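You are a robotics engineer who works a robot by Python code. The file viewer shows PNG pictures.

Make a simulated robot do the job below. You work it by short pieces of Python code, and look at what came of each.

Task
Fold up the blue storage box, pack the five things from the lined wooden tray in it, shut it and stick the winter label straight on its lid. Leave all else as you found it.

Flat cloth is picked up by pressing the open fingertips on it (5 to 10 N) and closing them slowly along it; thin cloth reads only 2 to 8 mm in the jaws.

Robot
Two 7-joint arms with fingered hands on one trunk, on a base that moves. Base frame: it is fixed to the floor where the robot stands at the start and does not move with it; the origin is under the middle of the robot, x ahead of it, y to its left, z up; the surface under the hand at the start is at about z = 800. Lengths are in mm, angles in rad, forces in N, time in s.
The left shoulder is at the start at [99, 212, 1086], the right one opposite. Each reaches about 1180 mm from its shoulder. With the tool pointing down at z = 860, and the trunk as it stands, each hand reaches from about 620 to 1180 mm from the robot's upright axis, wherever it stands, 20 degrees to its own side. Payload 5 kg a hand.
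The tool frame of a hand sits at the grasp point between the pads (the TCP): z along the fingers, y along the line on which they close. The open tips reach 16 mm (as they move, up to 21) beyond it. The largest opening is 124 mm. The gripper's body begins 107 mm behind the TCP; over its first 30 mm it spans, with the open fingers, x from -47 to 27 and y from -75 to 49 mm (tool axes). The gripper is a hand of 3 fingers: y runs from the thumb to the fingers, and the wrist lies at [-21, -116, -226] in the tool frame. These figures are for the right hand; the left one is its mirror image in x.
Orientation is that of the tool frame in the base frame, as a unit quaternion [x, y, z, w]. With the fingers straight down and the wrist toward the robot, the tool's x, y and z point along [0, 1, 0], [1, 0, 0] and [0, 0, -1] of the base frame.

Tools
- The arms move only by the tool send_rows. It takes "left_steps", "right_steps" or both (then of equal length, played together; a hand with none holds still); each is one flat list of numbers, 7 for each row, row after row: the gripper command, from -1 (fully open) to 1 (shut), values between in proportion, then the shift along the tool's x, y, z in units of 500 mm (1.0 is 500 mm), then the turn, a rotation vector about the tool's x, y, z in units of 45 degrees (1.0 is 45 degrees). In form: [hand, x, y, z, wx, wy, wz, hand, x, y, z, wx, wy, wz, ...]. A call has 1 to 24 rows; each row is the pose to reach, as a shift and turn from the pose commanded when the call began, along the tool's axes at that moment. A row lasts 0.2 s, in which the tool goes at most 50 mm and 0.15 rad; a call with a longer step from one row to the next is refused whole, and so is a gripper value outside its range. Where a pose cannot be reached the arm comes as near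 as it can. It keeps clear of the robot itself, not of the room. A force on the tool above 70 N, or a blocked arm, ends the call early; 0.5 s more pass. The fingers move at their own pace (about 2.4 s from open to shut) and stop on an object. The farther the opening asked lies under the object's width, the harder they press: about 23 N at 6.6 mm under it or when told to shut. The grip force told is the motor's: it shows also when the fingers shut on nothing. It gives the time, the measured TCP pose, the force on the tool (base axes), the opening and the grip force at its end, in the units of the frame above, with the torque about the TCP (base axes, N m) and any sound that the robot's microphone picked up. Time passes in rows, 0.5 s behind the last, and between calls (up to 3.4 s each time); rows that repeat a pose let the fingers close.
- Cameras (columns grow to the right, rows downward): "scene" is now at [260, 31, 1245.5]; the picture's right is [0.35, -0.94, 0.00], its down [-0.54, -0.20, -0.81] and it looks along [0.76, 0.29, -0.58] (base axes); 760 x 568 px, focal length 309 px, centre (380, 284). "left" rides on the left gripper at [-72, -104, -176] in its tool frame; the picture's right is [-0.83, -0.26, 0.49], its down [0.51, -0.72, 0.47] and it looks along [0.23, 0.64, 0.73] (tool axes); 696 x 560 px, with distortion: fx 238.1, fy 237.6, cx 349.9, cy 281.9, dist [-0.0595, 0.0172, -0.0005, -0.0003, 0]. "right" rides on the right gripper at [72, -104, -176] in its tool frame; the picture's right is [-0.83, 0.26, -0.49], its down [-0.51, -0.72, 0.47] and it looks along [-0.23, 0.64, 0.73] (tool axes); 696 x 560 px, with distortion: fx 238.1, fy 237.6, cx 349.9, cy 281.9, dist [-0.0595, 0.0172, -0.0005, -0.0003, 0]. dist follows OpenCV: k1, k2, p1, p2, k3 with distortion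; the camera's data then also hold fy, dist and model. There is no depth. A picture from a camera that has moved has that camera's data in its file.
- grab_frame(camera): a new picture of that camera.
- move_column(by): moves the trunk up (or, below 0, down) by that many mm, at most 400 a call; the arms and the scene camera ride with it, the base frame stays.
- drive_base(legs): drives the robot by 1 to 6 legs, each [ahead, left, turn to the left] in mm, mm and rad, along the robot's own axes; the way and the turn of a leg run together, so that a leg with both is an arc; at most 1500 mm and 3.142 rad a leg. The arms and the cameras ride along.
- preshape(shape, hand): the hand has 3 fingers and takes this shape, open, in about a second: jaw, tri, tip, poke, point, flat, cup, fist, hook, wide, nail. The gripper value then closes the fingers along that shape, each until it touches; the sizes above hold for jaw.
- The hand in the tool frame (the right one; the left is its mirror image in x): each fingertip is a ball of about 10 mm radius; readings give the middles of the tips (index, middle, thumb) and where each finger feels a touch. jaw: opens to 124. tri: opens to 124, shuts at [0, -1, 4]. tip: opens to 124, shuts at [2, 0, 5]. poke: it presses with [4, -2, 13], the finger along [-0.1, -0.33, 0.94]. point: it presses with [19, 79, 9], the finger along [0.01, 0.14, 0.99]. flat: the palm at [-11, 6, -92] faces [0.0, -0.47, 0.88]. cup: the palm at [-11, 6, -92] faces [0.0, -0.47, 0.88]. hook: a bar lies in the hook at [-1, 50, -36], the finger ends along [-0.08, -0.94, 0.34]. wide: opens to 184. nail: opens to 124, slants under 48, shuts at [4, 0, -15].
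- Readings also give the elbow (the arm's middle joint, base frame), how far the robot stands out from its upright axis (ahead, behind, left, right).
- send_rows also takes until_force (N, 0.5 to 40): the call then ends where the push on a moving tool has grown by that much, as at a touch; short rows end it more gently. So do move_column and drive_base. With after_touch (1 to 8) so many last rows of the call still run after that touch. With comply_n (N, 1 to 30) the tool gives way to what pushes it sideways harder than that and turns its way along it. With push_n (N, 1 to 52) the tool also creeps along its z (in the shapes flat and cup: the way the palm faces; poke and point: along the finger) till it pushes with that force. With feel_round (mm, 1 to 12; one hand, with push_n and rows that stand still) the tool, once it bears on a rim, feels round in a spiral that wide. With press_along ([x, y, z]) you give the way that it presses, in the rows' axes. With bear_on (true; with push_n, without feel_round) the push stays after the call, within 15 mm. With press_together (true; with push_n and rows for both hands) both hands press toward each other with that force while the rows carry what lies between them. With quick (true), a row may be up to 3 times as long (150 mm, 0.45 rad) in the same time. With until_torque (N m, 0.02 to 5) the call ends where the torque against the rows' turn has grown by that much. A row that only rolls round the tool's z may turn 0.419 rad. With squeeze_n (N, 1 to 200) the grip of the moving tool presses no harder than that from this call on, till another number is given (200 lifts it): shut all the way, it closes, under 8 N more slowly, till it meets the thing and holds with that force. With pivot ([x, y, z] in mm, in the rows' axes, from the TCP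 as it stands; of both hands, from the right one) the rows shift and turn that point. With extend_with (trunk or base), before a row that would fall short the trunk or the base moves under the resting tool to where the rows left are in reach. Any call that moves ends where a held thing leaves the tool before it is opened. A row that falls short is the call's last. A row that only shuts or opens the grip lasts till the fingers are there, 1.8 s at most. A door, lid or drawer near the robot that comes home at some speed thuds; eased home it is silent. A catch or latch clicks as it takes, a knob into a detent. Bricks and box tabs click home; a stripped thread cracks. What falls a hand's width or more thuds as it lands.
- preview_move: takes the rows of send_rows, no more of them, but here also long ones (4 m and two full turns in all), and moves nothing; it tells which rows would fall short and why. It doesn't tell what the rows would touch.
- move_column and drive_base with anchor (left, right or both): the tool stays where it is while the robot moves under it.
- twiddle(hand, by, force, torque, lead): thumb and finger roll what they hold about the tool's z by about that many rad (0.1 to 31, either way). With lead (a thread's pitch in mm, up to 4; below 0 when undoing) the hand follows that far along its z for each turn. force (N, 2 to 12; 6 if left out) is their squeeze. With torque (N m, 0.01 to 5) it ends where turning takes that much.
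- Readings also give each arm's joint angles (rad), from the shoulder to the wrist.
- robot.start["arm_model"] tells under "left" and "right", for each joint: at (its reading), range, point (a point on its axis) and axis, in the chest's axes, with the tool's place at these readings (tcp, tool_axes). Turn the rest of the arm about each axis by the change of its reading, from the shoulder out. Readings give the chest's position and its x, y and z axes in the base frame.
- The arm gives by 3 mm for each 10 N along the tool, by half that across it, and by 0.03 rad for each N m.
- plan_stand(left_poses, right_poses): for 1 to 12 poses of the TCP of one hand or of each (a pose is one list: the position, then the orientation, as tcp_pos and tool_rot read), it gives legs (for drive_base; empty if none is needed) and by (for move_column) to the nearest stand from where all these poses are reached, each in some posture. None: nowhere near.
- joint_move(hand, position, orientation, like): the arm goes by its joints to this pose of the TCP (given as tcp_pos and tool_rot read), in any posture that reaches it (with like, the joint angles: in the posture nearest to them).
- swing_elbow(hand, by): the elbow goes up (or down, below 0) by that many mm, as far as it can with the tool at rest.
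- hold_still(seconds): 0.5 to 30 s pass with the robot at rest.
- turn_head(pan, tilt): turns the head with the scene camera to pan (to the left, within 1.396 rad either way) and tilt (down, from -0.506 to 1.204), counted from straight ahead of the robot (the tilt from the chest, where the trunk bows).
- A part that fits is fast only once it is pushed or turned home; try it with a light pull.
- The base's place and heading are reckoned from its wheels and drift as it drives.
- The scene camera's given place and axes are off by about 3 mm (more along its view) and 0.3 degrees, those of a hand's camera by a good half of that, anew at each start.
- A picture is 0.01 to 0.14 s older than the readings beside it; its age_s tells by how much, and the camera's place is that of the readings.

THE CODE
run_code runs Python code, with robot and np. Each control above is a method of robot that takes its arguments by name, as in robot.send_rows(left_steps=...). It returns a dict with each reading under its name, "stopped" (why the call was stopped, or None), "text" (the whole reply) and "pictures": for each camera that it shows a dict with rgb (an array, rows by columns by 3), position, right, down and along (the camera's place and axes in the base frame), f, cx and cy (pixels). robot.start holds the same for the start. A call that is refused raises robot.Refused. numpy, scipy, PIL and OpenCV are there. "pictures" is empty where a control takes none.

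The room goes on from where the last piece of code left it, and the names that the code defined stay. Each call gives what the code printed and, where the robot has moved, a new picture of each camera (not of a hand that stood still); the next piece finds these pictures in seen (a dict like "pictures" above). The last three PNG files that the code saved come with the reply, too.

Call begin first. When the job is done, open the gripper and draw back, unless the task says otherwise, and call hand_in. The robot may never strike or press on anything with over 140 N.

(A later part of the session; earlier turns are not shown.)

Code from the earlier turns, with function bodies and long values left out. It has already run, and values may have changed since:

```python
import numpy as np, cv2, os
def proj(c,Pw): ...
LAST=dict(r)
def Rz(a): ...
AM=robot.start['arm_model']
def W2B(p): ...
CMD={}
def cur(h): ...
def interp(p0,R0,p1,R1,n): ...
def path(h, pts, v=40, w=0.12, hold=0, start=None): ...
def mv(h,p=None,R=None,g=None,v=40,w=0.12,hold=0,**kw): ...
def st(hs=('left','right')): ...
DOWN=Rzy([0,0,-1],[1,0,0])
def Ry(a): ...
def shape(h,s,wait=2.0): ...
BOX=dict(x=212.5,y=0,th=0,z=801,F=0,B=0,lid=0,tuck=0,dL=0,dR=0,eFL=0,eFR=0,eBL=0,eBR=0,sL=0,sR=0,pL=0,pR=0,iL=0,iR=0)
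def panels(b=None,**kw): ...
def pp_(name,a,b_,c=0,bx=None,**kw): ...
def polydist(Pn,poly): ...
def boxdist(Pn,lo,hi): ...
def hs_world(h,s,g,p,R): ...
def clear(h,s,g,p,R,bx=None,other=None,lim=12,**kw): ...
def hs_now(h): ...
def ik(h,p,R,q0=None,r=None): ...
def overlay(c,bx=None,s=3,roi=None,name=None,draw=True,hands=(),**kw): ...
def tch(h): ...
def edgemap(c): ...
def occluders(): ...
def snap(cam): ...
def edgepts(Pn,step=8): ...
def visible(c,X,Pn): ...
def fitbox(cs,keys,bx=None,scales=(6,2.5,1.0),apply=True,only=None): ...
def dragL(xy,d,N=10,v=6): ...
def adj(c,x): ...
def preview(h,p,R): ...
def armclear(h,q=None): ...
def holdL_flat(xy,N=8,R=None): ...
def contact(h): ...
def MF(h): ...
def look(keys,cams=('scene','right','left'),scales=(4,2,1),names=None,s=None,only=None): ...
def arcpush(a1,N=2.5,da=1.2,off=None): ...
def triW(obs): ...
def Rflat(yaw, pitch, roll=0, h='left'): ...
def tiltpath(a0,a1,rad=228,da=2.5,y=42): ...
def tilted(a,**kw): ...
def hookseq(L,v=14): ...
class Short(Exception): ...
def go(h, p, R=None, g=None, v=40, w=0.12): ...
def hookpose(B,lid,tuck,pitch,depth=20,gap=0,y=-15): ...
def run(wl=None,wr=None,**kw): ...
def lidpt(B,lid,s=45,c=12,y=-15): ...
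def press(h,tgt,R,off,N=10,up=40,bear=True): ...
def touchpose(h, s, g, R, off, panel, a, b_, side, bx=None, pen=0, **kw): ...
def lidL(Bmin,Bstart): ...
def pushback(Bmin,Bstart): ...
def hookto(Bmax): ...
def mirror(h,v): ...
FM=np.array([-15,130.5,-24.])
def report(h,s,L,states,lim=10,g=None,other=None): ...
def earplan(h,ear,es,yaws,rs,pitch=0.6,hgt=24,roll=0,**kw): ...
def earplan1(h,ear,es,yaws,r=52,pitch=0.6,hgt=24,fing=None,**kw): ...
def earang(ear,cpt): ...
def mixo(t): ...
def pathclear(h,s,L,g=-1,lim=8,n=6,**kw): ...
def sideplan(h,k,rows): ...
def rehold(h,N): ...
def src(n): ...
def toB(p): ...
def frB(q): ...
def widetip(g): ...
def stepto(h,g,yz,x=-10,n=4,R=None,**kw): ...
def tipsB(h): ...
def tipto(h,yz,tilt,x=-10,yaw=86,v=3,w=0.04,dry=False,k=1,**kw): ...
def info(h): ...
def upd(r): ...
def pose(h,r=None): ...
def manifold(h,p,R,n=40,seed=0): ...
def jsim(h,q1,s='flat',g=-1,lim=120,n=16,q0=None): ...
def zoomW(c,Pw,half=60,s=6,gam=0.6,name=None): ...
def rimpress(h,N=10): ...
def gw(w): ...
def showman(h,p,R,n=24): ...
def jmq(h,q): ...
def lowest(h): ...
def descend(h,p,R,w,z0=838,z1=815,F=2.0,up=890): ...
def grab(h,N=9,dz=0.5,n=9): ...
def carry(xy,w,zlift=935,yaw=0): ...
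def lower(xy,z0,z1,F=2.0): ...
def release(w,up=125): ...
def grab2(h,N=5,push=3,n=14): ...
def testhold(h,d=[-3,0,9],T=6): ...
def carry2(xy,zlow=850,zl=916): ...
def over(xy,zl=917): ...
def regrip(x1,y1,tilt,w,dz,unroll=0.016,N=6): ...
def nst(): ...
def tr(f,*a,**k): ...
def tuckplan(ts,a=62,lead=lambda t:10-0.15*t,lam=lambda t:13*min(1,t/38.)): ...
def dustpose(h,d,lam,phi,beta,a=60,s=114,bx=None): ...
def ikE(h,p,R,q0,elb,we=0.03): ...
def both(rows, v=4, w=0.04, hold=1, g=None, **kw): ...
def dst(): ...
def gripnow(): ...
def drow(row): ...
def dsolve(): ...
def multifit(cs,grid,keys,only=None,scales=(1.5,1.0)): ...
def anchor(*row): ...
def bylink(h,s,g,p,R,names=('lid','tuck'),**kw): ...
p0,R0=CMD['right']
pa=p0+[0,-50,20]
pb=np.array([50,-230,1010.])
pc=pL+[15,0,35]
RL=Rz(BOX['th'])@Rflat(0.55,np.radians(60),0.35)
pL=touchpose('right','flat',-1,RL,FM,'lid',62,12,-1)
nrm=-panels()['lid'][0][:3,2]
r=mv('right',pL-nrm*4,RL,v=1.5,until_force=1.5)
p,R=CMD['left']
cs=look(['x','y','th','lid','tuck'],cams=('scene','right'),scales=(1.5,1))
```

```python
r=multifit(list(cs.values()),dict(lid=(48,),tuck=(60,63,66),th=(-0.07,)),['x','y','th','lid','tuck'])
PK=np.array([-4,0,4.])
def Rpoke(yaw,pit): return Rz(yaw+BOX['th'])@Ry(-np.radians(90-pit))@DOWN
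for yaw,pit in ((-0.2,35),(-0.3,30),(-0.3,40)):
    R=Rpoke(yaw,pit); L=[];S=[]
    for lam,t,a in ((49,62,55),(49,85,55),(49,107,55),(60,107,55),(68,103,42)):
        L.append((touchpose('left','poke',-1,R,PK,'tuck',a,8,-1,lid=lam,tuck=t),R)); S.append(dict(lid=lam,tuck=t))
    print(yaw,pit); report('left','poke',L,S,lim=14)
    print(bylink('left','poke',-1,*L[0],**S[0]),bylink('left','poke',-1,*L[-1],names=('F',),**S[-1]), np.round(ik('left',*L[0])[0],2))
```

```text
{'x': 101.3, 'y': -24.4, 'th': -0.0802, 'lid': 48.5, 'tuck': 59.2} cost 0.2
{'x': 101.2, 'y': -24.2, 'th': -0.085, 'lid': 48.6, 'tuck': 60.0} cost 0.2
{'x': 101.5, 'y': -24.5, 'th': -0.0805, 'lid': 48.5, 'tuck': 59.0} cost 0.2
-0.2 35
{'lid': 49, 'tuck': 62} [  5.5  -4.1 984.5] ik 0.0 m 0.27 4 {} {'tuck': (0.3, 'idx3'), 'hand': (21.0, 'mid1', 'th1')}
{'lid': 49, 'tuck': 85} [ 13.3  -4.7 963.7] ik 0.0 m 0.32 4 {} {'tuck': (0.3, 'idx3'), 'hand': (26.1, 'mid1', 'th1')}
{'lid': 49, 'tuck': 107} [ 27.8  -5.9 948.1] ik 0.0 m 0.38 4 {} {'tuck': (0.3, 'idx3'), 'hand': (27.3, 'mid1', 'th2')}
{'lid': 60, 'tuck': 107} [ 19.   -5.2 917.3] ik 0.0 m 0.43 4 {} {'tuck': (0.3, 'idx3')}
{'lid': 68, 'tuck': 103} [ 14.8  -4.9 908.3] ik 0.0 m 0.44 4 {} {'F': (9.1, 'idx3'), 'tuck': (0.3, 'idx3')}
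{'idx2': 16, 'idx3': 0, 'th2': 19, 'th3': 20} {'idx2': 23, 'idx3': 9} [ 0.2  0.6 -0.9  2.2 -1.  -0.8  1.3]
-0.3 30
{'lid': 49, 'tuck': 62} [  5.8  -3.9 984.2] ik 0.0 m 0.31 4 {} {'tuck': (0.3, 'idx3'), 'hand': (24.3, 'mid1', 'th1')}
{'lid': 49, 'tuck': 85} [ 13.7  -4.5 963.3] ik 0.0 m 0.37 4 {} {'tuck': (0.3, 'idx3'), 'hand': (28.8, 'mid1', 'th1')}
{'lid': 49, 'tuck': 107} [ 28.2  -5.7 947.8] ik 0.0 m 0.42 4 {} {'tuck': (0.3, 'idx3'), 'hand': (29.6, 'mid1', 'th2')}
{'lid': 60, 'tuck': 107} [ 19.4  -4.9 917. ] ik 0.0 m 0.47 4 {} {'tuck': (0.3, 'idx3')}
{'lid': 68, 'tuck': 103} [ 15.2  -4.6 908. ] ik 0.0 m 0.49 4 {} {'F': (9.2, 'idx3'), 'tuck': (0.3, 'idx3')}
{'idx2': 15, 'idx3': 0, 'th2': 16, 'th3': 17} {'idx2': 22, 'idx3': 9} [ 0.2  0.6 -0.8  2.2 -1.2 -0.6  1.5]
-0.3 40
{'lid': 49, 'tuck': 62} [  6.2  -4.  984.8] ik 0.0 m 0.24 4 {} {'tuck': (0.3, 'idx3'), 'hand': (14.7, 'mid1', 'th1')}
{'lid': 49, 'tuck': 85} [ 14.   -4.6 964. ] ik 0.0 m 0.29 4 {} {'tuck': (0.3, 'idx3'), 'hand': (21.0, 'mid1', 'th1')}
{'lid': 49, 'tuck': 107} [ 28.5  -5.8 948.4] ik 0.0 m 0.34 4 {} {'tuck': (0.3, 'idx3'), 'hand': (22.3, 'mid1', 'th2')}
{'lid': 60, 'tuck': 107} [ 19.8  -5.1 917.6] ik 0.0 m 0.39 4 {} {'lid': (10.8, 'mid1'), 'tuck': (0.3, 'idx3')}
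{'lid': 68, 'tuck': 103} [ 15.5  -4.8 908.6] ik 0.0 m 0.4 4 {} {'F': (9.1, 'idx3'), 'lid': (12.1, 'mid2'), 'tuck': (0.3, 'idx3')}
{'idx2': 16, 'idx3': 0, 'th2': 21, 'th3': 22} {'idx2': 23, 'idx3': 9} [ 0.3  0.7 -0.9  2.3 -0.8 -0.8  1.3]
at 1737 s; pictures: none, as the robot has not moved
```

```python
RP=Rpoke(-0.2,32)
def lrow(lam,t,a,s_=62):
    pl=touchpose('left','poke',-1,RP,PK,'tuck',a,8,-1,lid=lam,tuck=t)
    pr=touchpose('right','flat',-1,RL,FM,'lid',s_,12,-1,lid=lam,tuck=t)
    return pl,pr
for lam,t,a in ((49,62,55),(49,107,55),(60,107,55),(68,103,42)):
    pl,pr=lrow(lam,t,a); print(lam,pl,pr,clear('left','poke',-1,pl,RP,other=hs_world('right','flat',-1,pr,RL),lid=lam,tuck=t,lim=15), clear('right','flat',-1,pr,RL,lid=lam,tuck=t,lim=15))
p0,R0=CMD['left']; pl,_=lrow(48.5,60,55); nt=-panels()['tuck'][0][:3,2]
pa=p0+[-25,10,10]; pb=np.array([-45,110,990.]); pc=pl+nt*22+[-10,0,0]
q=None
for p,R in [(p0,R0),(pa,R0)]+interp(pa,R0,pb,RP,5)+[(pc,RP)]:
    q,e,el,wr=ik('left',p,R,q); print(np.round(p),round(e,1),np.round(q,2).tolist(),np.round(el),armclear('left',q),clear('left','tip',gw(18),p,R,other=hs_now('right'),lim=20))
print(pathclear('left','poke',[(pb,RP),(pc+[0,60,0],RP),(pc,RP)],lim=20))
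```

```text
49 [  5.4  -4.1 984.3] [ 15.9 -28.5 962. ] {'tuck': (0.3, 'idx3'), 'hand': (26.4, 'mid1', 'th1')} {'lid': (0.3, 'mid3'), 'tuck': (14.3, 'th3')}
49 [ 27.7  -5.9 947.9] [ 15.9 -28.5 962. ] {'tuck': (0.3, 'idx3'), 'hand': (31.2, 'mid1', 'th2')} {'lid': (0.3, 'mid3'), 'tuck': (14.3, 'th3')}
60 [ 19.   -5.2 917.2] [  7.2 -27.8 953.5] {'tuck': (0.3, 'idx3')} {'lid': (0.3, 'mid3')}
68 [ 14.7  -4.8 908.2] [  1.9 -27.4 946.4] {'F': (9.2, 'idx3'), 'tuck': (0.3, 'idx3')} {'lid': (0.3, 'mid3')}
[  1. 128. 933.] 0.0 [-0.18, 0.29, -0.42, 2.21, -0.94, -0.9, 2.45] [-630.  328.  924.] {} {}
[-24. 138. 943.] 0.0 [-0.24, 0.31, -0.41, 2.27, -0.95, -0.91, 2.45] [-654.  340.  934.] {} {}
[-28. 132. 953.] 0.0 [-0.23, 0.4, -0.45, 2.27, -1.08, -0.85, 2.34] [-646.  380.  946.] {} {}
[-32. 127. 962.] 0.0 [-0.21, 0.5, -0.49, 2.27, -1.18, -0.8, 2.22] [-633.  422.  962.] {} {}
[-37. 121. 971.] 0.0 [-0.19, 0.6, -0.52, 2.29, -1.25, -0.75, 2.07] [-615.  463.  981.] {} {}
[-41. 116. 981.] 0.0 [-0.15, 0.71, -0.56, 2.31, -1.27, -0.69, 1.88] [-593.  503. 1005.] {} {}
[-45. 110. 990.] 0.0 [-0.1, 0.82, -0.61, 2.34, -1.23, -0.64, 1.65] [-564.  541. 1033.] {} {}
[ -11.   -4. 1009.] 0.0 [0.13, 0.58, -0.8, 2.29, -1.05, -0.73, 1.31] [-494.  448.  957.] {} {'tuck': (10.8, 'th3'), 'hand': (30.2, 'idx2', 'th1')}
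{'hand': (31.7, 'mid1', 'th1')}
at 1737 s; pictures: none, as the robot has not moved
```

```python
mv('left',pa,R0,v=20); mv('left',pb,RP,v=25,w=0.1,hold=1)
shape('left','poke',1.5)
mv('left',pc+[0,60,0],RP,v=25); go('left',pc,RP,v=20); st(); print(LAST['left_fingertips'],np.round(LAST['left_joint angles'],2))
cs=look(['x','y','th','lid','tuck'],cams=('scene','right'),scales=(1.5,1))
```

```text
left: p=[ -10.3   -2.6 1009.3] err=0.0/0.000 z=[0.82, -0.23, -0.52] y=[0.51, -0.14, 0.85] F=[ 0.2 -1.   0.4] w=0.0 gf=0.0 poke elb=[-494.5  447.7  955.5]
right: p=[ 15.4 -25.8 960.3] err=0.9/0.002 z=[-0.38, 0.09, -0.92] y=[0.91, 0.22, -0.35] F=[1.  0.7 0.9] w=0.0 gf=0.1 flat elb=[-204.9 -474.1 1105. ]
['right_touch: [[16.9, 115.4, -23.6], [-13.5, 127.5, -15.2], -]']
[[-4.9, 0.9, 3.8], [10.8, -3.8, -57.0], [-9.2, -4.6, -49.2]] [ 0.1  0.6 -0.8  2.3 -1.1 -0.7  1.3]
{'x': 94.7, 'y': -25.5, 'th': -0.0849, 'lid': 44.1, 'tuck': 57.7} cost 0.27
at 1747 s; pictures: scene, left, a.png, b.png
```

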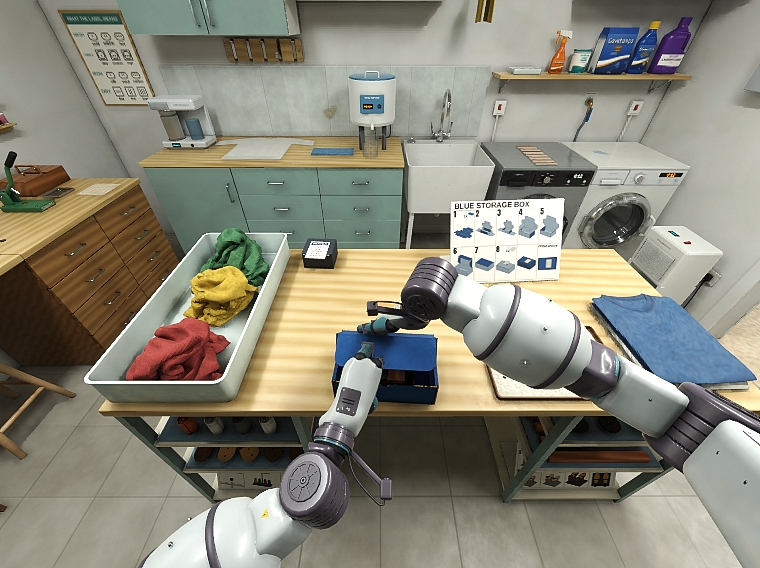

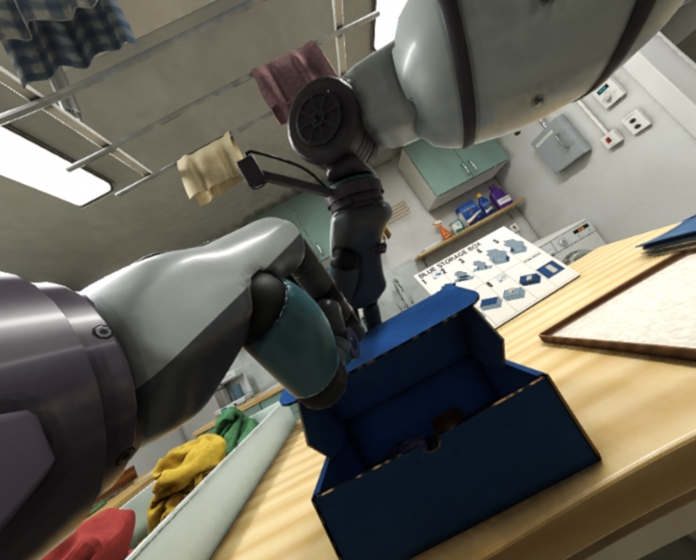

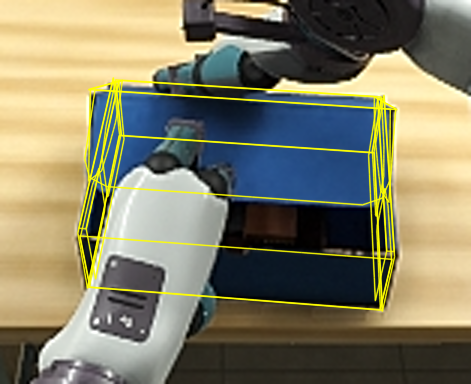

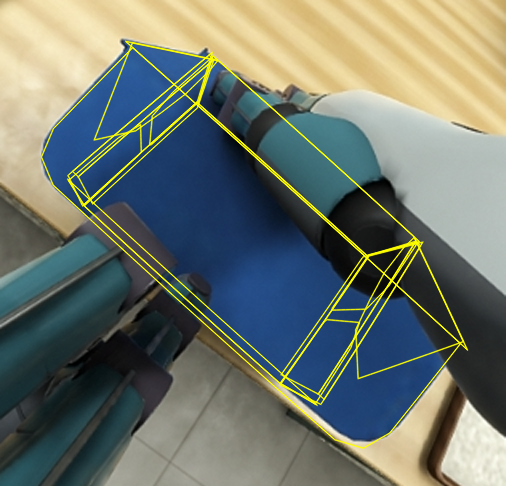

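```python
cs['left']=snap('left')
r=multifit([cs['scene'],cs['right']],dict(lid=(40,42,44),tuck=(58,62),x=(93,)),['x','y','th','lid','tuck'])
for i,k in enumerate(cs): overlay(cs[k],s={'scene':3}.get(k,1.6 if k=='right' else 2.6),name='abc'[i]+'.png')
print(contact('right'),bylink('right','flat',-1,*cur('right')),bylink('left','poke',-1,*cur('left')))
```

```text
{'x': 91.2, 'y': -25.1, 'th': -0.0606, 'lid': 43.7, 'tuck': 67.1} cost 0.26
{'x': 90.4, 'y': -24.1, 'th': -0.0577, 'lid': 43.3, 'tuck': 67.2} cost 0.27
{'x': 92.4, 'y': -24.3, 'th': -0.0797, 'lid': 43.3, 'tuck': 63.7} cost 0.27
[[126.3, 14.4, 944.1], [139.4, -11.6, 927.0]] {'idx1': 13, 'idx2': 4, 'idx3': -1, 'mid1': 16, 'mid2': 6, 'mid3': 1, 'th2': 7, 'th3': 4} {'idx3': 19}
at 1747 s; pictures: a.png, b.png, c.png
```

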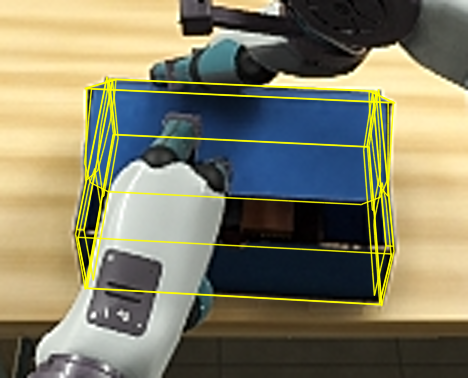

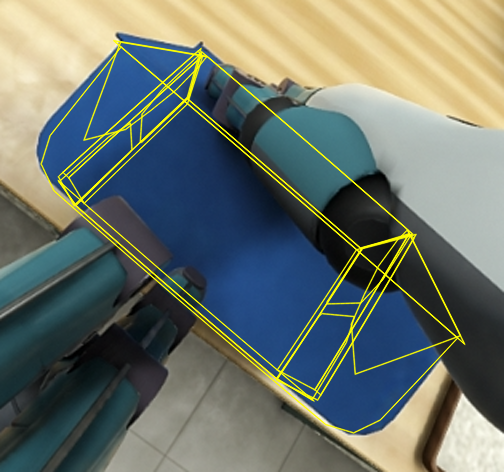

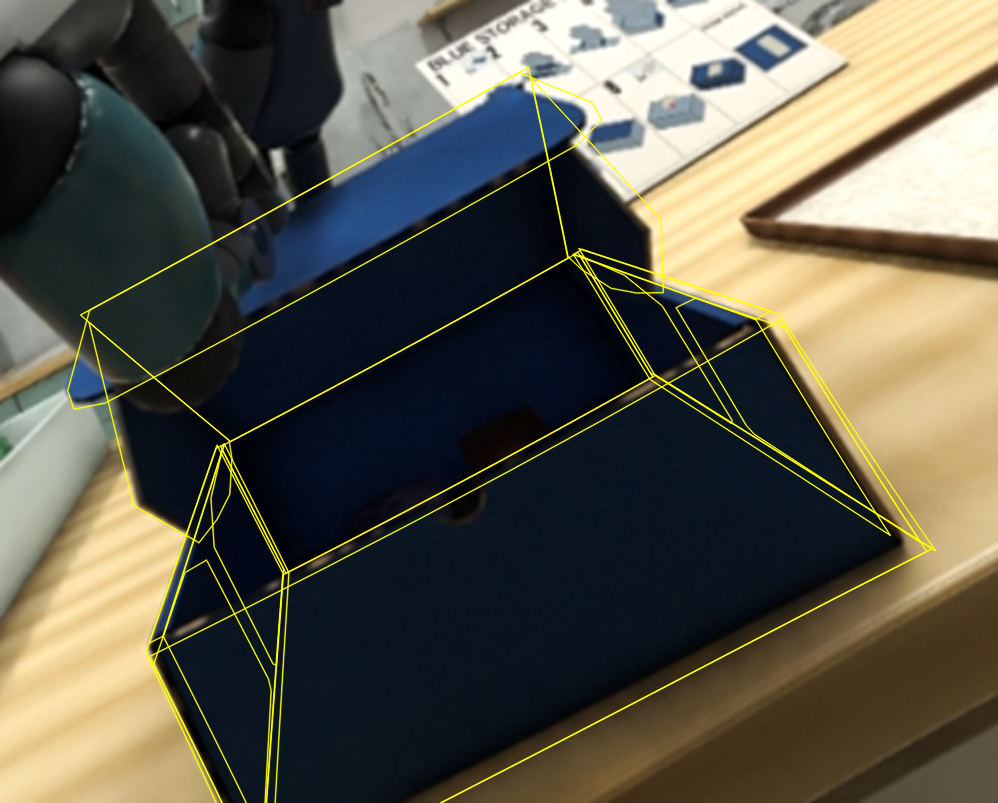

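```python
BOX.update(x=94,y=-24.5,th=-0.078,lid=43.5,tuck=61)
mv('right',CMD['right'][0]+[0,0,-5],v=1.5,hold=2); dst(); print(contact('right'))
cs={k:snap(k) for k in ('scene','right','left')}
r=multifit([cs['scene'],cs['right']],dict(lid=(46,49),tuck=(61,),x=(95,98)),['x','y','th','lid','tuck'])
for i,k in enumerate(cs): overlay(cs[k],s={'scene':3}.get(k,1.6 if k=='right' else 2.6),name='abc'[i]+'.png')
c=cs['left']; im=cv2.imread('c.png')
print(proj(c,W2B(np.array([[-12,-300,799.5],[-12,-150,799.5],[-12,-50,799.5],[12,-312,820]]))))
```

```text
left F [-0.5 -0.2  0. ] w 0.0 gf 0.1 None err [0.  0.1 0.1]
   right F [ 0.8 -0.1  0. ] w 0.0 gf 0.0 [None, [-15.0, 127.0, -15.5], None] err [-0.6  0.4  0.8]
[[138.5, -12.0, 921.8]]
{'x': 90.0, 'y': -25.1, 'th': -0.0703, 'lid': 47.1, 'tuck': 65.8} cost 0.24
{'x': 89.9, 'y': -25.1, 'th': -0.0681, 'lid': 46.9, 'tuck': 64.6} cost 0.25
{'x': 90.3, 'y': -25.4, 'th': -0.0753, 'lid': 47.2, 'tuck': 61.6} cost 0.25
[[820.  388.7]
 [634.5 473.3]
 [527.9 536.5]
 [740.  349. ]]
at 1749 s; pictures: scene, right, a.png, b.png, c.png
```

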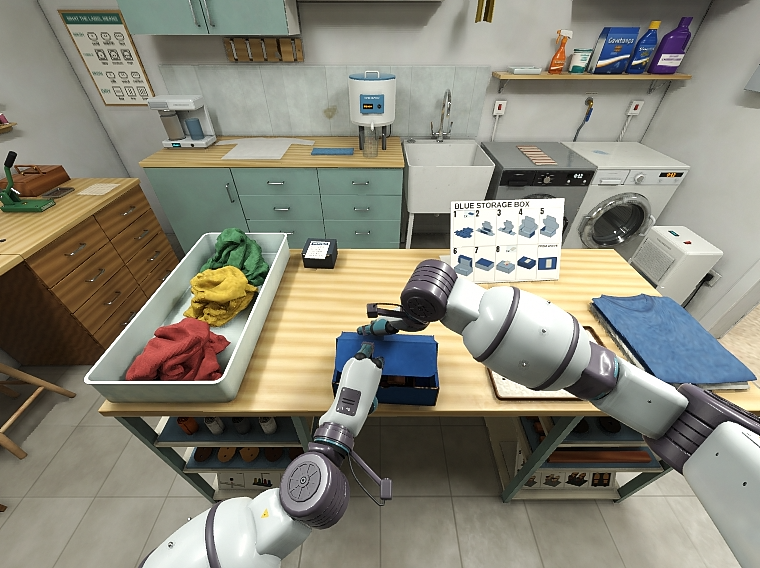

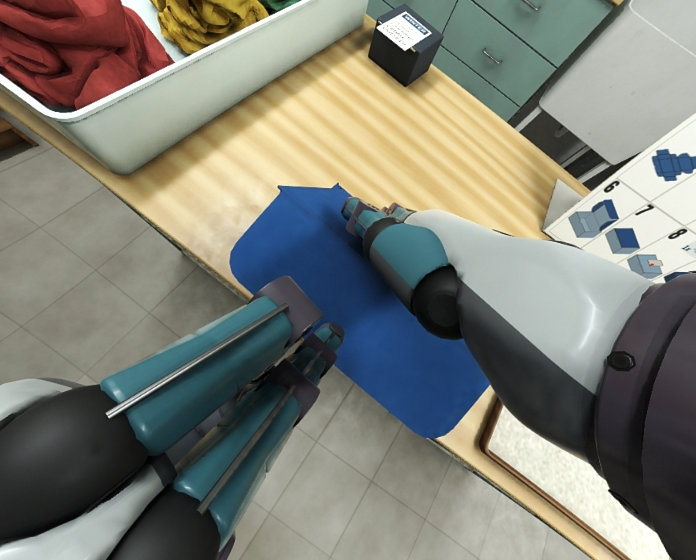

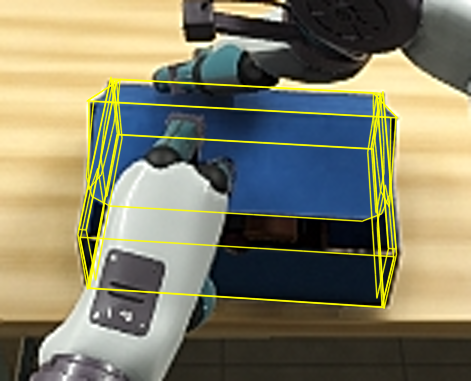

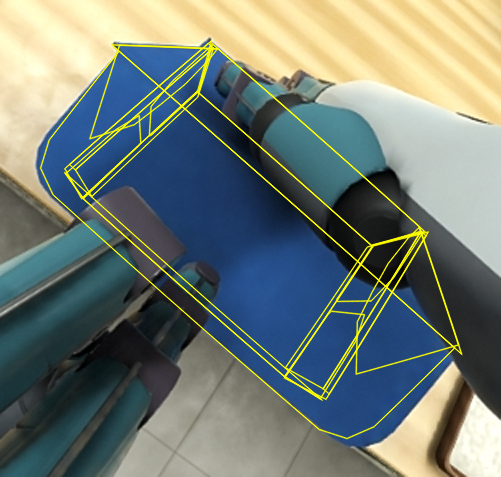

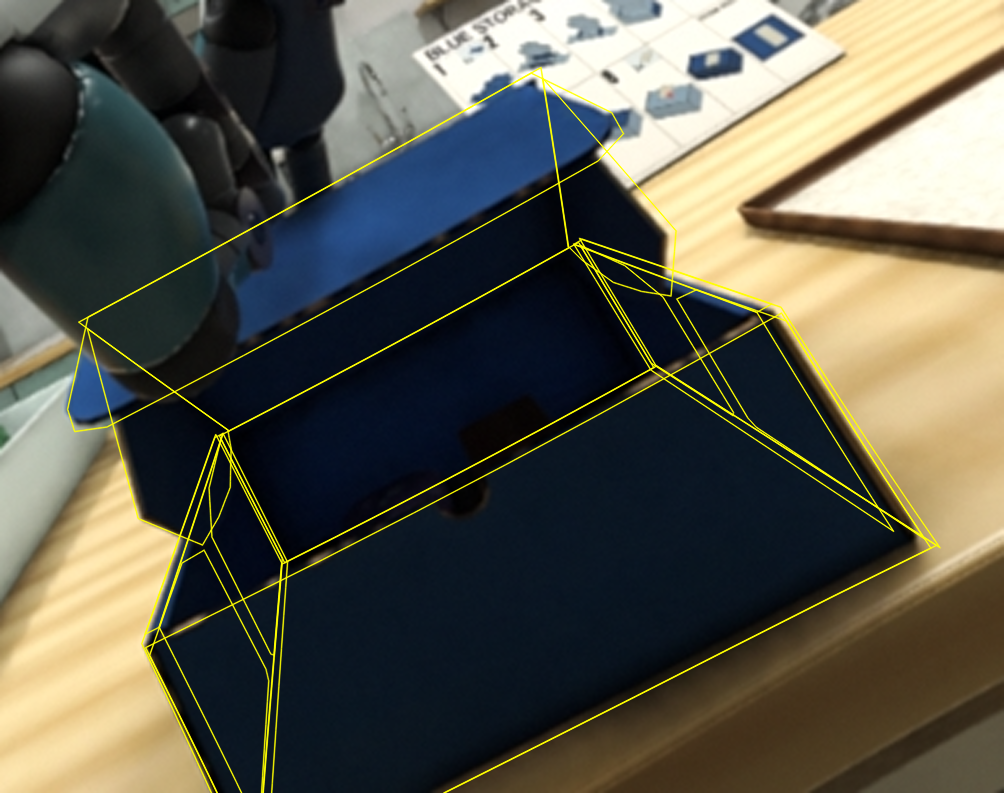

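```python
BOX.update(x=90.3,th=-0.075,lid=47.2,tuck=61.5)
def lp(lam,t,a,bx=None): return touchpose('left','poke',-1,RP,PK,'tuck',a,10,-1,bx=bx,lid=lam,tuck=t)
nt=-panels()['tuck'][0][:3,2]; pl=lp(47.2,61.5,55)
mv('left',pl+nt*8,RP,v=8)
r=mv('left',pl-nt*8,RP,v=2,until_force=1.2); print(cur('left')[0]-pl,contact('left')); dst()
run(wl=path('left',[(lp(47.5,t,55),RP) for t in (72,78,85)],v=3,hold=2)); dst()
cs={k:snap(k) for k in ('scene','right','left')}
r=multifit([cs['scene'],cs['right']],dict(lid=(47,50),tuck=(78,84),x=(91,95)),['x','y','th','lid','tuck'])
for i,k in enumerate(cs): overlay(cs[k],s={'scene':3}.get(k,1.6 if k=='right' else 2.6),name='abc'[i]+'.png')
print(bylink('right','flat',-1,*cur('right')),bylink('left','poke',-1,*cur('left')))
```

```text
[ 1.3 -0.6 -5.1] [[4.8, -10.2, 975.5]]
   left F [ 0.4 -0.6  0.5] w 0.0 gf 0.1 [[-4.3, -4.2, 11.4], None, None] err [0. 0. 0.]
   right F [0.5 0.2 0.5] w 0.0 gf 0.1 [[17.5, 115.5, -21.9], [-15.0, 127.9, -15.9], None] err [-0.5  0.5  1.1]
   left F [-1.8 -1.4  2. ] w 0.0 gf 0.1 [[0.0, 1.0, 13.3], None, None] err [-0.6 -3.3  0.9]
   right F [ 0.  -0.5  0.2] w 0.0 gf 0.1 None err [-0.6  0.4  1.1]
{'x': 91.6, 'y': -25.6, 'th': -0.0745, 'lid': 47.3, 'tuck': 79.0} cost 0.23
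{'x': 90.8, 'y': -24.1, 'th': -0.0598, 'lid': 47.3, 'tuck': 81.4} cost 0.23
{'x': 90.6, 'y': -23.9, 'th': -0.0577, 'lid': 47.3, 'tuck': 81.5} cost 0.23
{'idx1': 16, 'idx2': 5, 'idx3': -1, 'mid1': 18, 'mid2': 6, 'mid3': 0, 'th2': 12, 'th3': 8} {'idx2': 12, 'idx3': -4, 'th2': 22, 'th3': 23}
at 1754 s; pictures: scene, left, a.png, b.png, c.png
```

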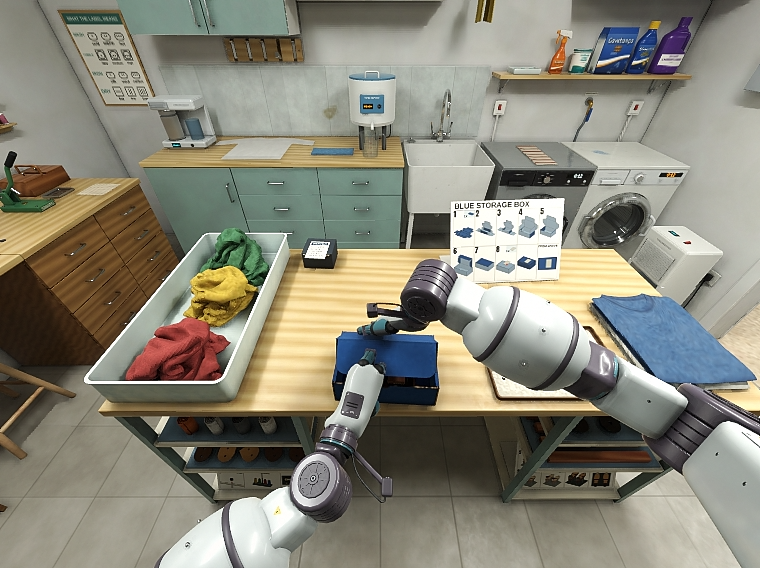

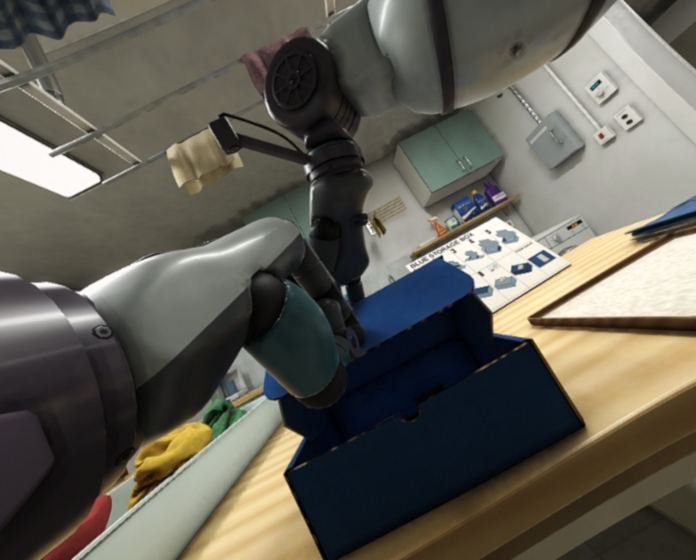

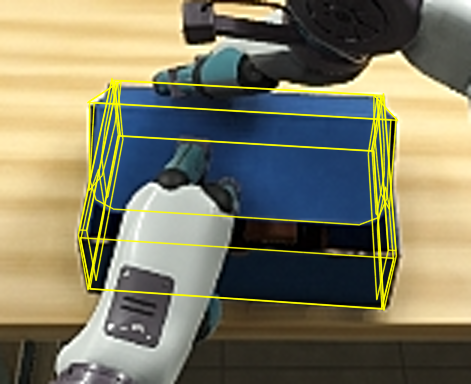

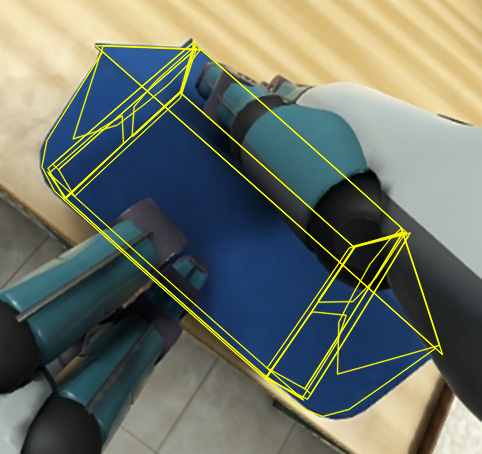

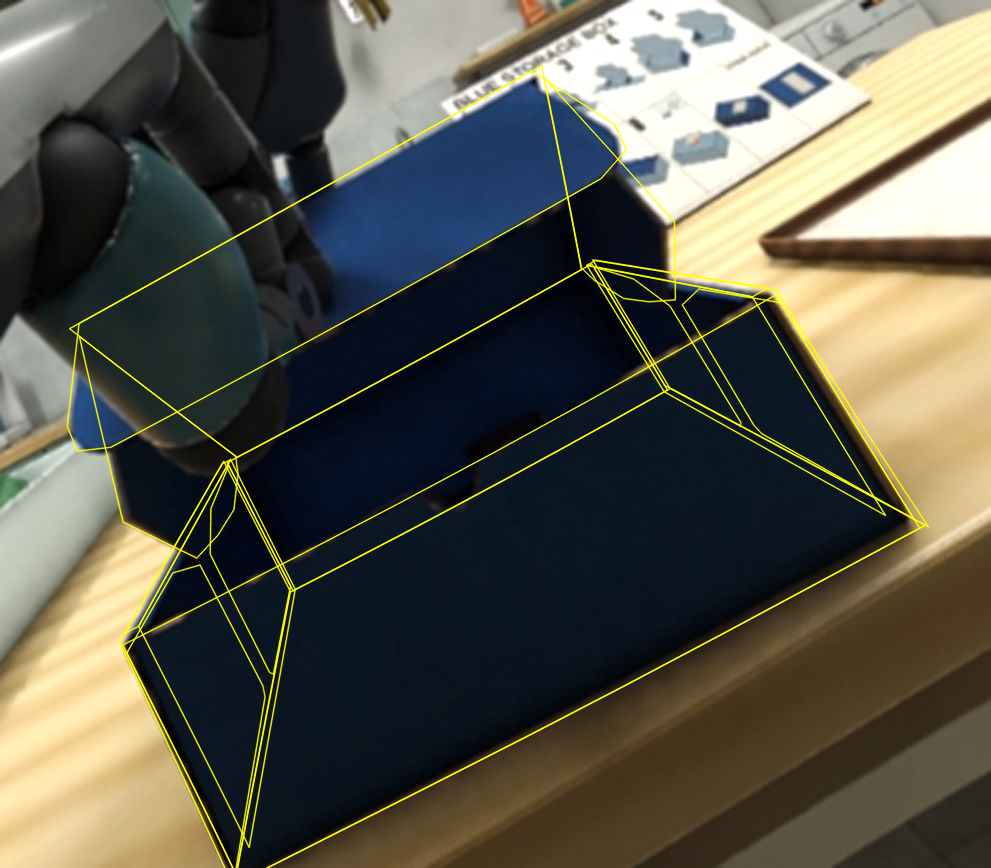

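```python
B0=dict(BOX,x=90.3,th=-0.075)
for ts in ((90,95),(100,105)):
    run(wl=path('left',[(lp(47.5,t,55,B0),RP) for t in ts],v=3,hold=2)); dst()
cs={k:snap(k) for k in ('scene','right','left')}
r=multifit([cs['scene'],cs['right']],dict(lid=(47,50),tuck=(92,98),x=(92,96)),['x','y','th','lid','tuck'])
for i,k in enumerate(cs): overlay(cs[k],s={'scene':3}.get(k,1.6 if k=='right' else 2.6),name='abc'[i]+'.png')
print(bylink('right','flat',-1,*cur('right')),bylink('left','poke',-1,*cur('left')))
```

```text
left F [-1.7 -0.1  2.3] w 0.0 gf 0.0 [[2.7, 2.7, 13.3], None, None] err [ 0.4 -0.8  0.3]
   right F [ 0.3 -0.  -0.2] w 0.0 gf 0.0 None err [-0.7  0.4  1.1]
   left F [-1.8  0.5  2.1] w 0.0 gf 0.0 [[2.3, -0.3, 12.2], None, None] err [-0.6 -2.5  1.2]
   right F [ 1.5 -1.1 -0.4] w 0.0 gf 0.1 [None, [-14.6, 127.8, -16.1], None] err [-0.6  0.4  1.2]
{'x': 102.1, 'y': -26.3, 'th': -0.0676, 'lid': 51.8, 'tuck': 86.7} cost 0.21
{'x': 102.2, 'y': -26.2, 'th': -0.0675, 'lid': 51.8, 'tuck': 86.7} cost 0.21
{'x': 102.2, 'y': -26.3, 'th': -0.0676, 'lid': 51.8, 'tuck': 86.6} cost 0.21
{'idx1': 19, 'idx2': 5, 'idx3': -1, 'mid1': 20, 'mid2': 5, 'mid3': -2, 'th2': 19, 'th3': 12} {'idx2': 12, 'idx3': -3}
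at 1757 s; pictures: scene, left, a.png, b.png, c.png
```

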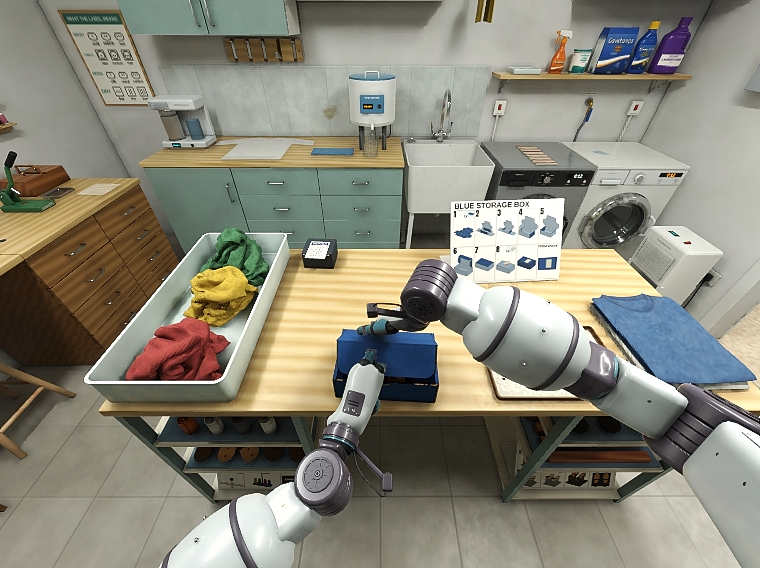

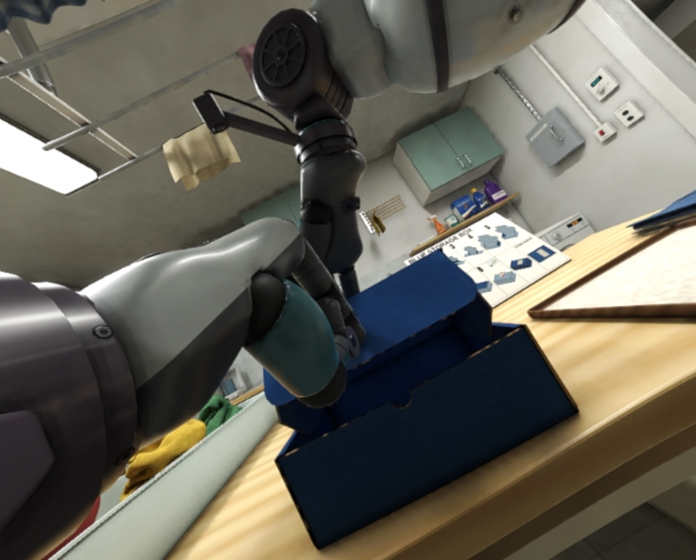

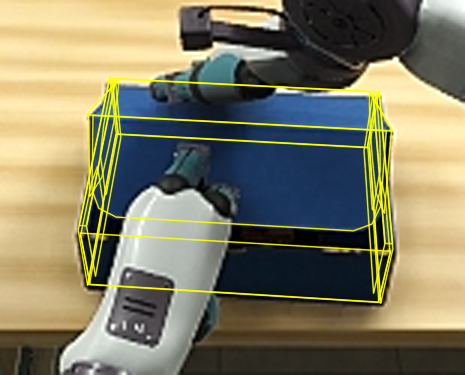

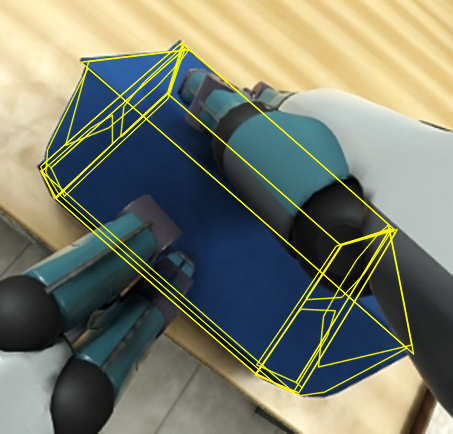

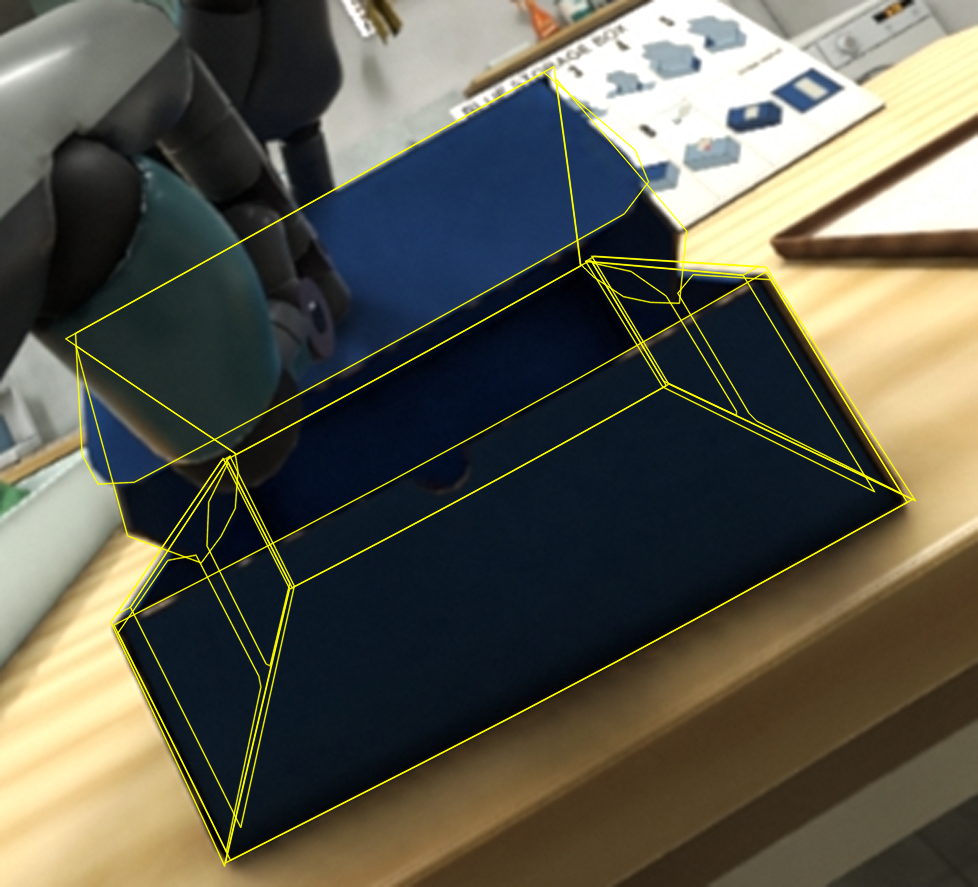

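```python
def onp(panel,P):
    T=panels()[panel][0]; return np.round((np.array(P)-T[:3,3])@T[:3,:3],1)
print(onp('tuck',contact('left')[0]),onp('lid',contact('right')[0]))
def lp(lam,t,a,bx=None,pen=3): return touchpose('left','poke',-1,RP,PK,'tuck',a,10,-1,bx=bx,pen=pen,lid=lam,tuck=t)
print(CMD['left'][0],[lp(52,t,56) for t in (87,95,104)])
run(wl=path('left',[(lp(52,t,56),RP) for t in (93,99,104)],v=3,hold=1)); dst()
cs={k:snap(k) for k in ('scene','right','left')}
r=multifit([cs['scene'],cs['right']],dict(lid=(52,55),tuck=(94,100),x=(103,107)),['x','y','th','lid','tuck'])
for i,k in enumerate(cs): overlay(cs[k],s={'scene':3}.get(k,1.6 if k=='right' else 2.6),name='abc'[i]+'.png')
print(bylink('right','flat',-1,*cur('right')),bylink('left','poke',-1,*cur('left')))
print(onp('tuck',contact('left')[0]),[onp('lid',c) for c in contact('right') or []],toB(pp_('tuck',78,0)))
```

```text
[49.4 12.6  0.9] [60.  16.8 -0.5]
[ 16.9  -5.4 953.2] [array([ 13. ,  -5.6, 950.2]), array([ 18.5,  -5.9, 944.6]), array([ 25.5,  -6.4, 939.2])]
   left F [-1.7  0.3  2.2] w 0.0 gf 0.0 [[1.3, -6.6, 10.2], None, None] err [-1.3 -3.4  1.8]
   right F [-0.7  0.4  0.5] w 0.0 gf 0.1 None err [-0.6  0.4  1.3]
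{'x': 111.1, 'y': -27.8, 'th': -0.0663, 'lid': 57.0, 'tuck': 86.3} cost 0.18
{'x': 111.1, 'y': -27.8, 'th': -0.0662, 'lid': 57.0, 'tuck': 86.3} cost 0.18
{'x': 111.1, 'y': -27.8, 'th': -0.066, 'lid': 57.0, 'tuck': 86.3} cost 0.19
{'idx2': 9, 'idx3': 2, 'mid1': 25, 'mid2': 7, 'mid3': -2, 'th3': 21} {'idx2': 9, 'idx3': -6}
[52.3 12.3  1.9] [] [-99.5  -0.  109.5]
at 1759 s; pictures: scene, left, a.png, b.png, c.png
```

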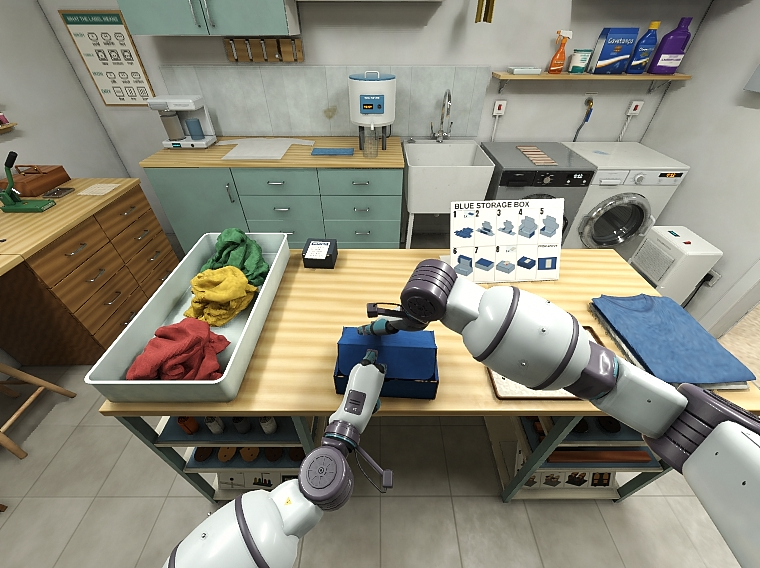

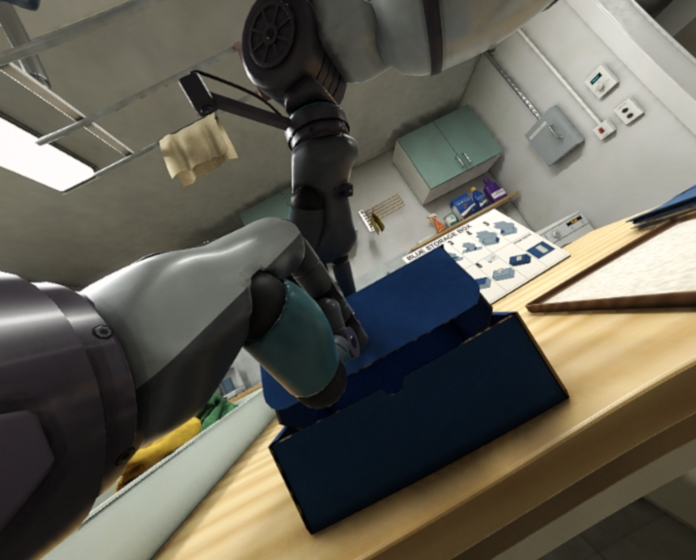

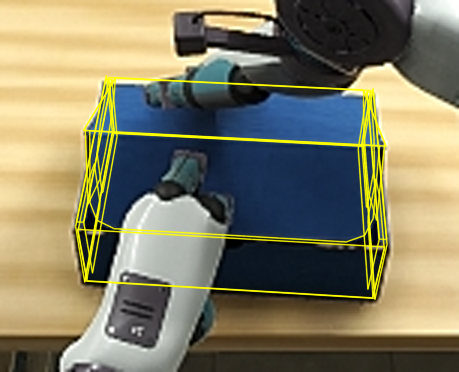

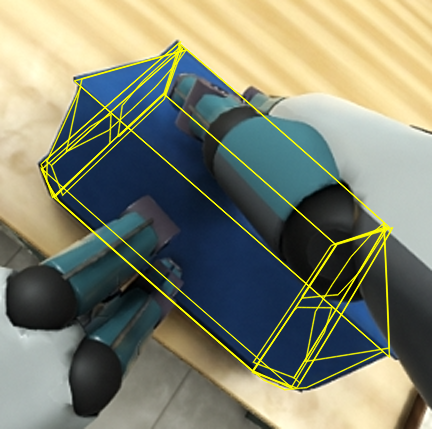

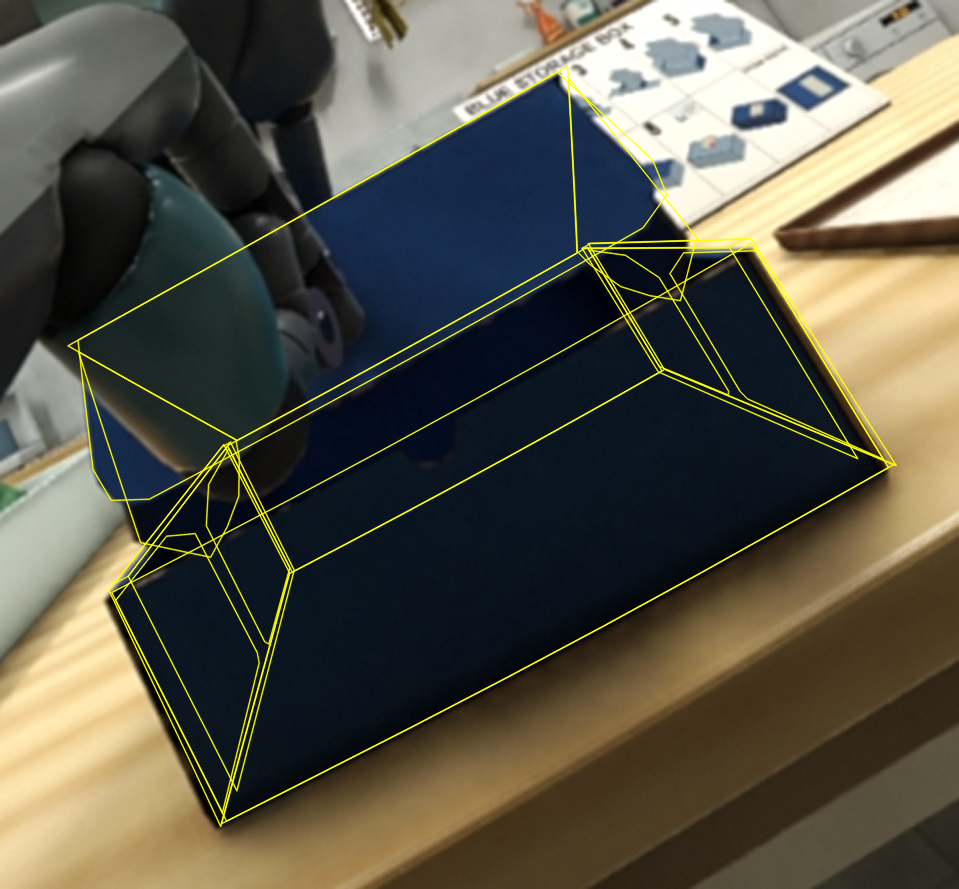

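```python
T0=panels()['base'][0]
for pit,roll,yaw in ((60,0.35,0.55),(64,0.4,0.55),(60,0.5,0.55),(66,0.55,0.7)):
    R=Rz(BOX['th'])@Rflat(yaw,np.radians(pit),roll)
    for zt in (72,62):
        p=frB([130,12,zt])-R@FM
        for it in range(60):
            d=min(v[0] for k,v in clear('right','flat',-1,p,R,lim=99).items() if k in('lid','B'))
            if d<0.4: break
            p=p-T0[:3,0]*min(d*0.9,5)
        q,e,el,wr=ik('right',p,R); rg=np.array(AM['right']['range']); m=np.minimum(q-rg[:,0],rg[:,1]-q)
        print(pit,roll,yaw,zt,p,round(m.min(),2),m.argmin()+1,bylink('right','flat',-1,p,R,names=('lid','B','tuck')),bylink('right','flat',-1,p,R,names=('lid','tuck'),lid=50),toB(p+R@FM))
```

```text
60 0.35 0.55 72 [ 92.4 -35.9 900.5] 0.6 6 {'idx1': 21, 'idx2': 5, 'idx3': 0, 'mid1': 20, 'mid2': 7, 'mid3': 8, 'th2': 25, 'th3': 17} {'idx1': 17, 'idx2': 4, 'idx3': 0, 'mid1': 18, 'mid2': 7, 'mid3': 8, 'th1': 24, 'th2': 16, 'th3': 10} [110.8  12.   72. ]
60 0.35 0.55 62 [ 97.8 -36.2 890.5] 0.61 6 {'idx1': 15, 'idx2': 0, 'idx3': 1, 'mid1': 15, 'mid2': 7, 'mid3': 13, 'th2': 20, 'th3': 11} {'idx1': 13, 'idx2': 0, 'idx3': 1, 'mid1': 14, 'mid2': 7, 'mid3': 13, 'th1': 20, 'th2': 11, 'th3': 6} [116.1  12.   62. ]
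64 0.4 0.55 72 [ 91.9 -29.6 910. ] 0.52 6 {'idx1': 24, 'idx2': 6, 'idx3': 0, 'mid1': 22, 'mid2': 6, 'mid3': 7, 'th3': 22} {'idx1': 20, 'idx2': 5, 'idx3': 0, 'mid1': 20, 'mid2': 6, 'mid3': 7, 'th2': 22, 'th3': 15} [108.4  12.   72. ]
64 0.4 0.55 62 [ 95.8 -29.9 900. ] 0.54 6 {'idx1': 18, 'idx2': 0, 'idx3': 0, 'mid1': 16, 'mid2': 6, 'mid3': 10, 'th3': 15} {'idx1': 15, 'idx2': 0, 'idx3': 0, 'mid1': 15, 'mid2': 6, 'mid3': 10, 'th2': 17, 'th3': 10} [112.2  12.   62. ]
60 0.5 0.55 72 [ 87.9 -20.6 904.7] 0.6 6 {'idx1': 22, 'idx2': 6, 'idx3': 0, 'mid1': 18, 'mid2': 3, 'mid3': 3, 'th3': 23} {'idx1': 18, 'idx2': 5, 'idx3': 0, 'mid1': 15, 'mid2': 3, 'mid3': 3, 'th2': 21, 'th3': 16} [105.9  12.   72. ]
60 0.5 0.55 62 [ 92.8 -20.9 894.7] 0.61 6 {'idx1': 16, 'idx2': 1, 'idx3': 0, 'mid1': 12, 'mid2': 3, 'mid3': 7, 'th2': 25, 'th3': 17} {'idx1': 13, 'idx2': 1, 'idx3': 0, 'mid1': 10, 'mid2': 3, 'mid3': 8, 'th1': 24, 'th2': 17, 'th3': 12} [110.8  12.   62. ]
66 0.55 0.7 72 [ 93.  -32.7 917.7] 0.51 6 {'idx2': 8, 'idx3': 0, 'mid1': 24, 'mid2': 6, 'mid3': 7} {'idx1': 23, 'idx2': 7, 'idx3': 0, 'mid1': 22, 'mid2': 6, 'mid3': 7, 'th3': 20} [106.8  12.   72. ]
66 0.55 0.7 62 [ 96.4 -33.  907.7] 0.52 6 {'idx1': 20, 'idx2': 2, 'idx3': 0, 'mid1': 18, 'mid2': 6, 'mid3': 9, 'th3': 20} {'idx1': 18, 'idx2': 2, 'idx3': 0, 'mid1': 16, 'mid2': 6, 'mid3': 10, 'th2': 23, 'th3': 15} [110.1  12.   62. ]
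at 1759 s; pictures: none, as the robot has not moved
```

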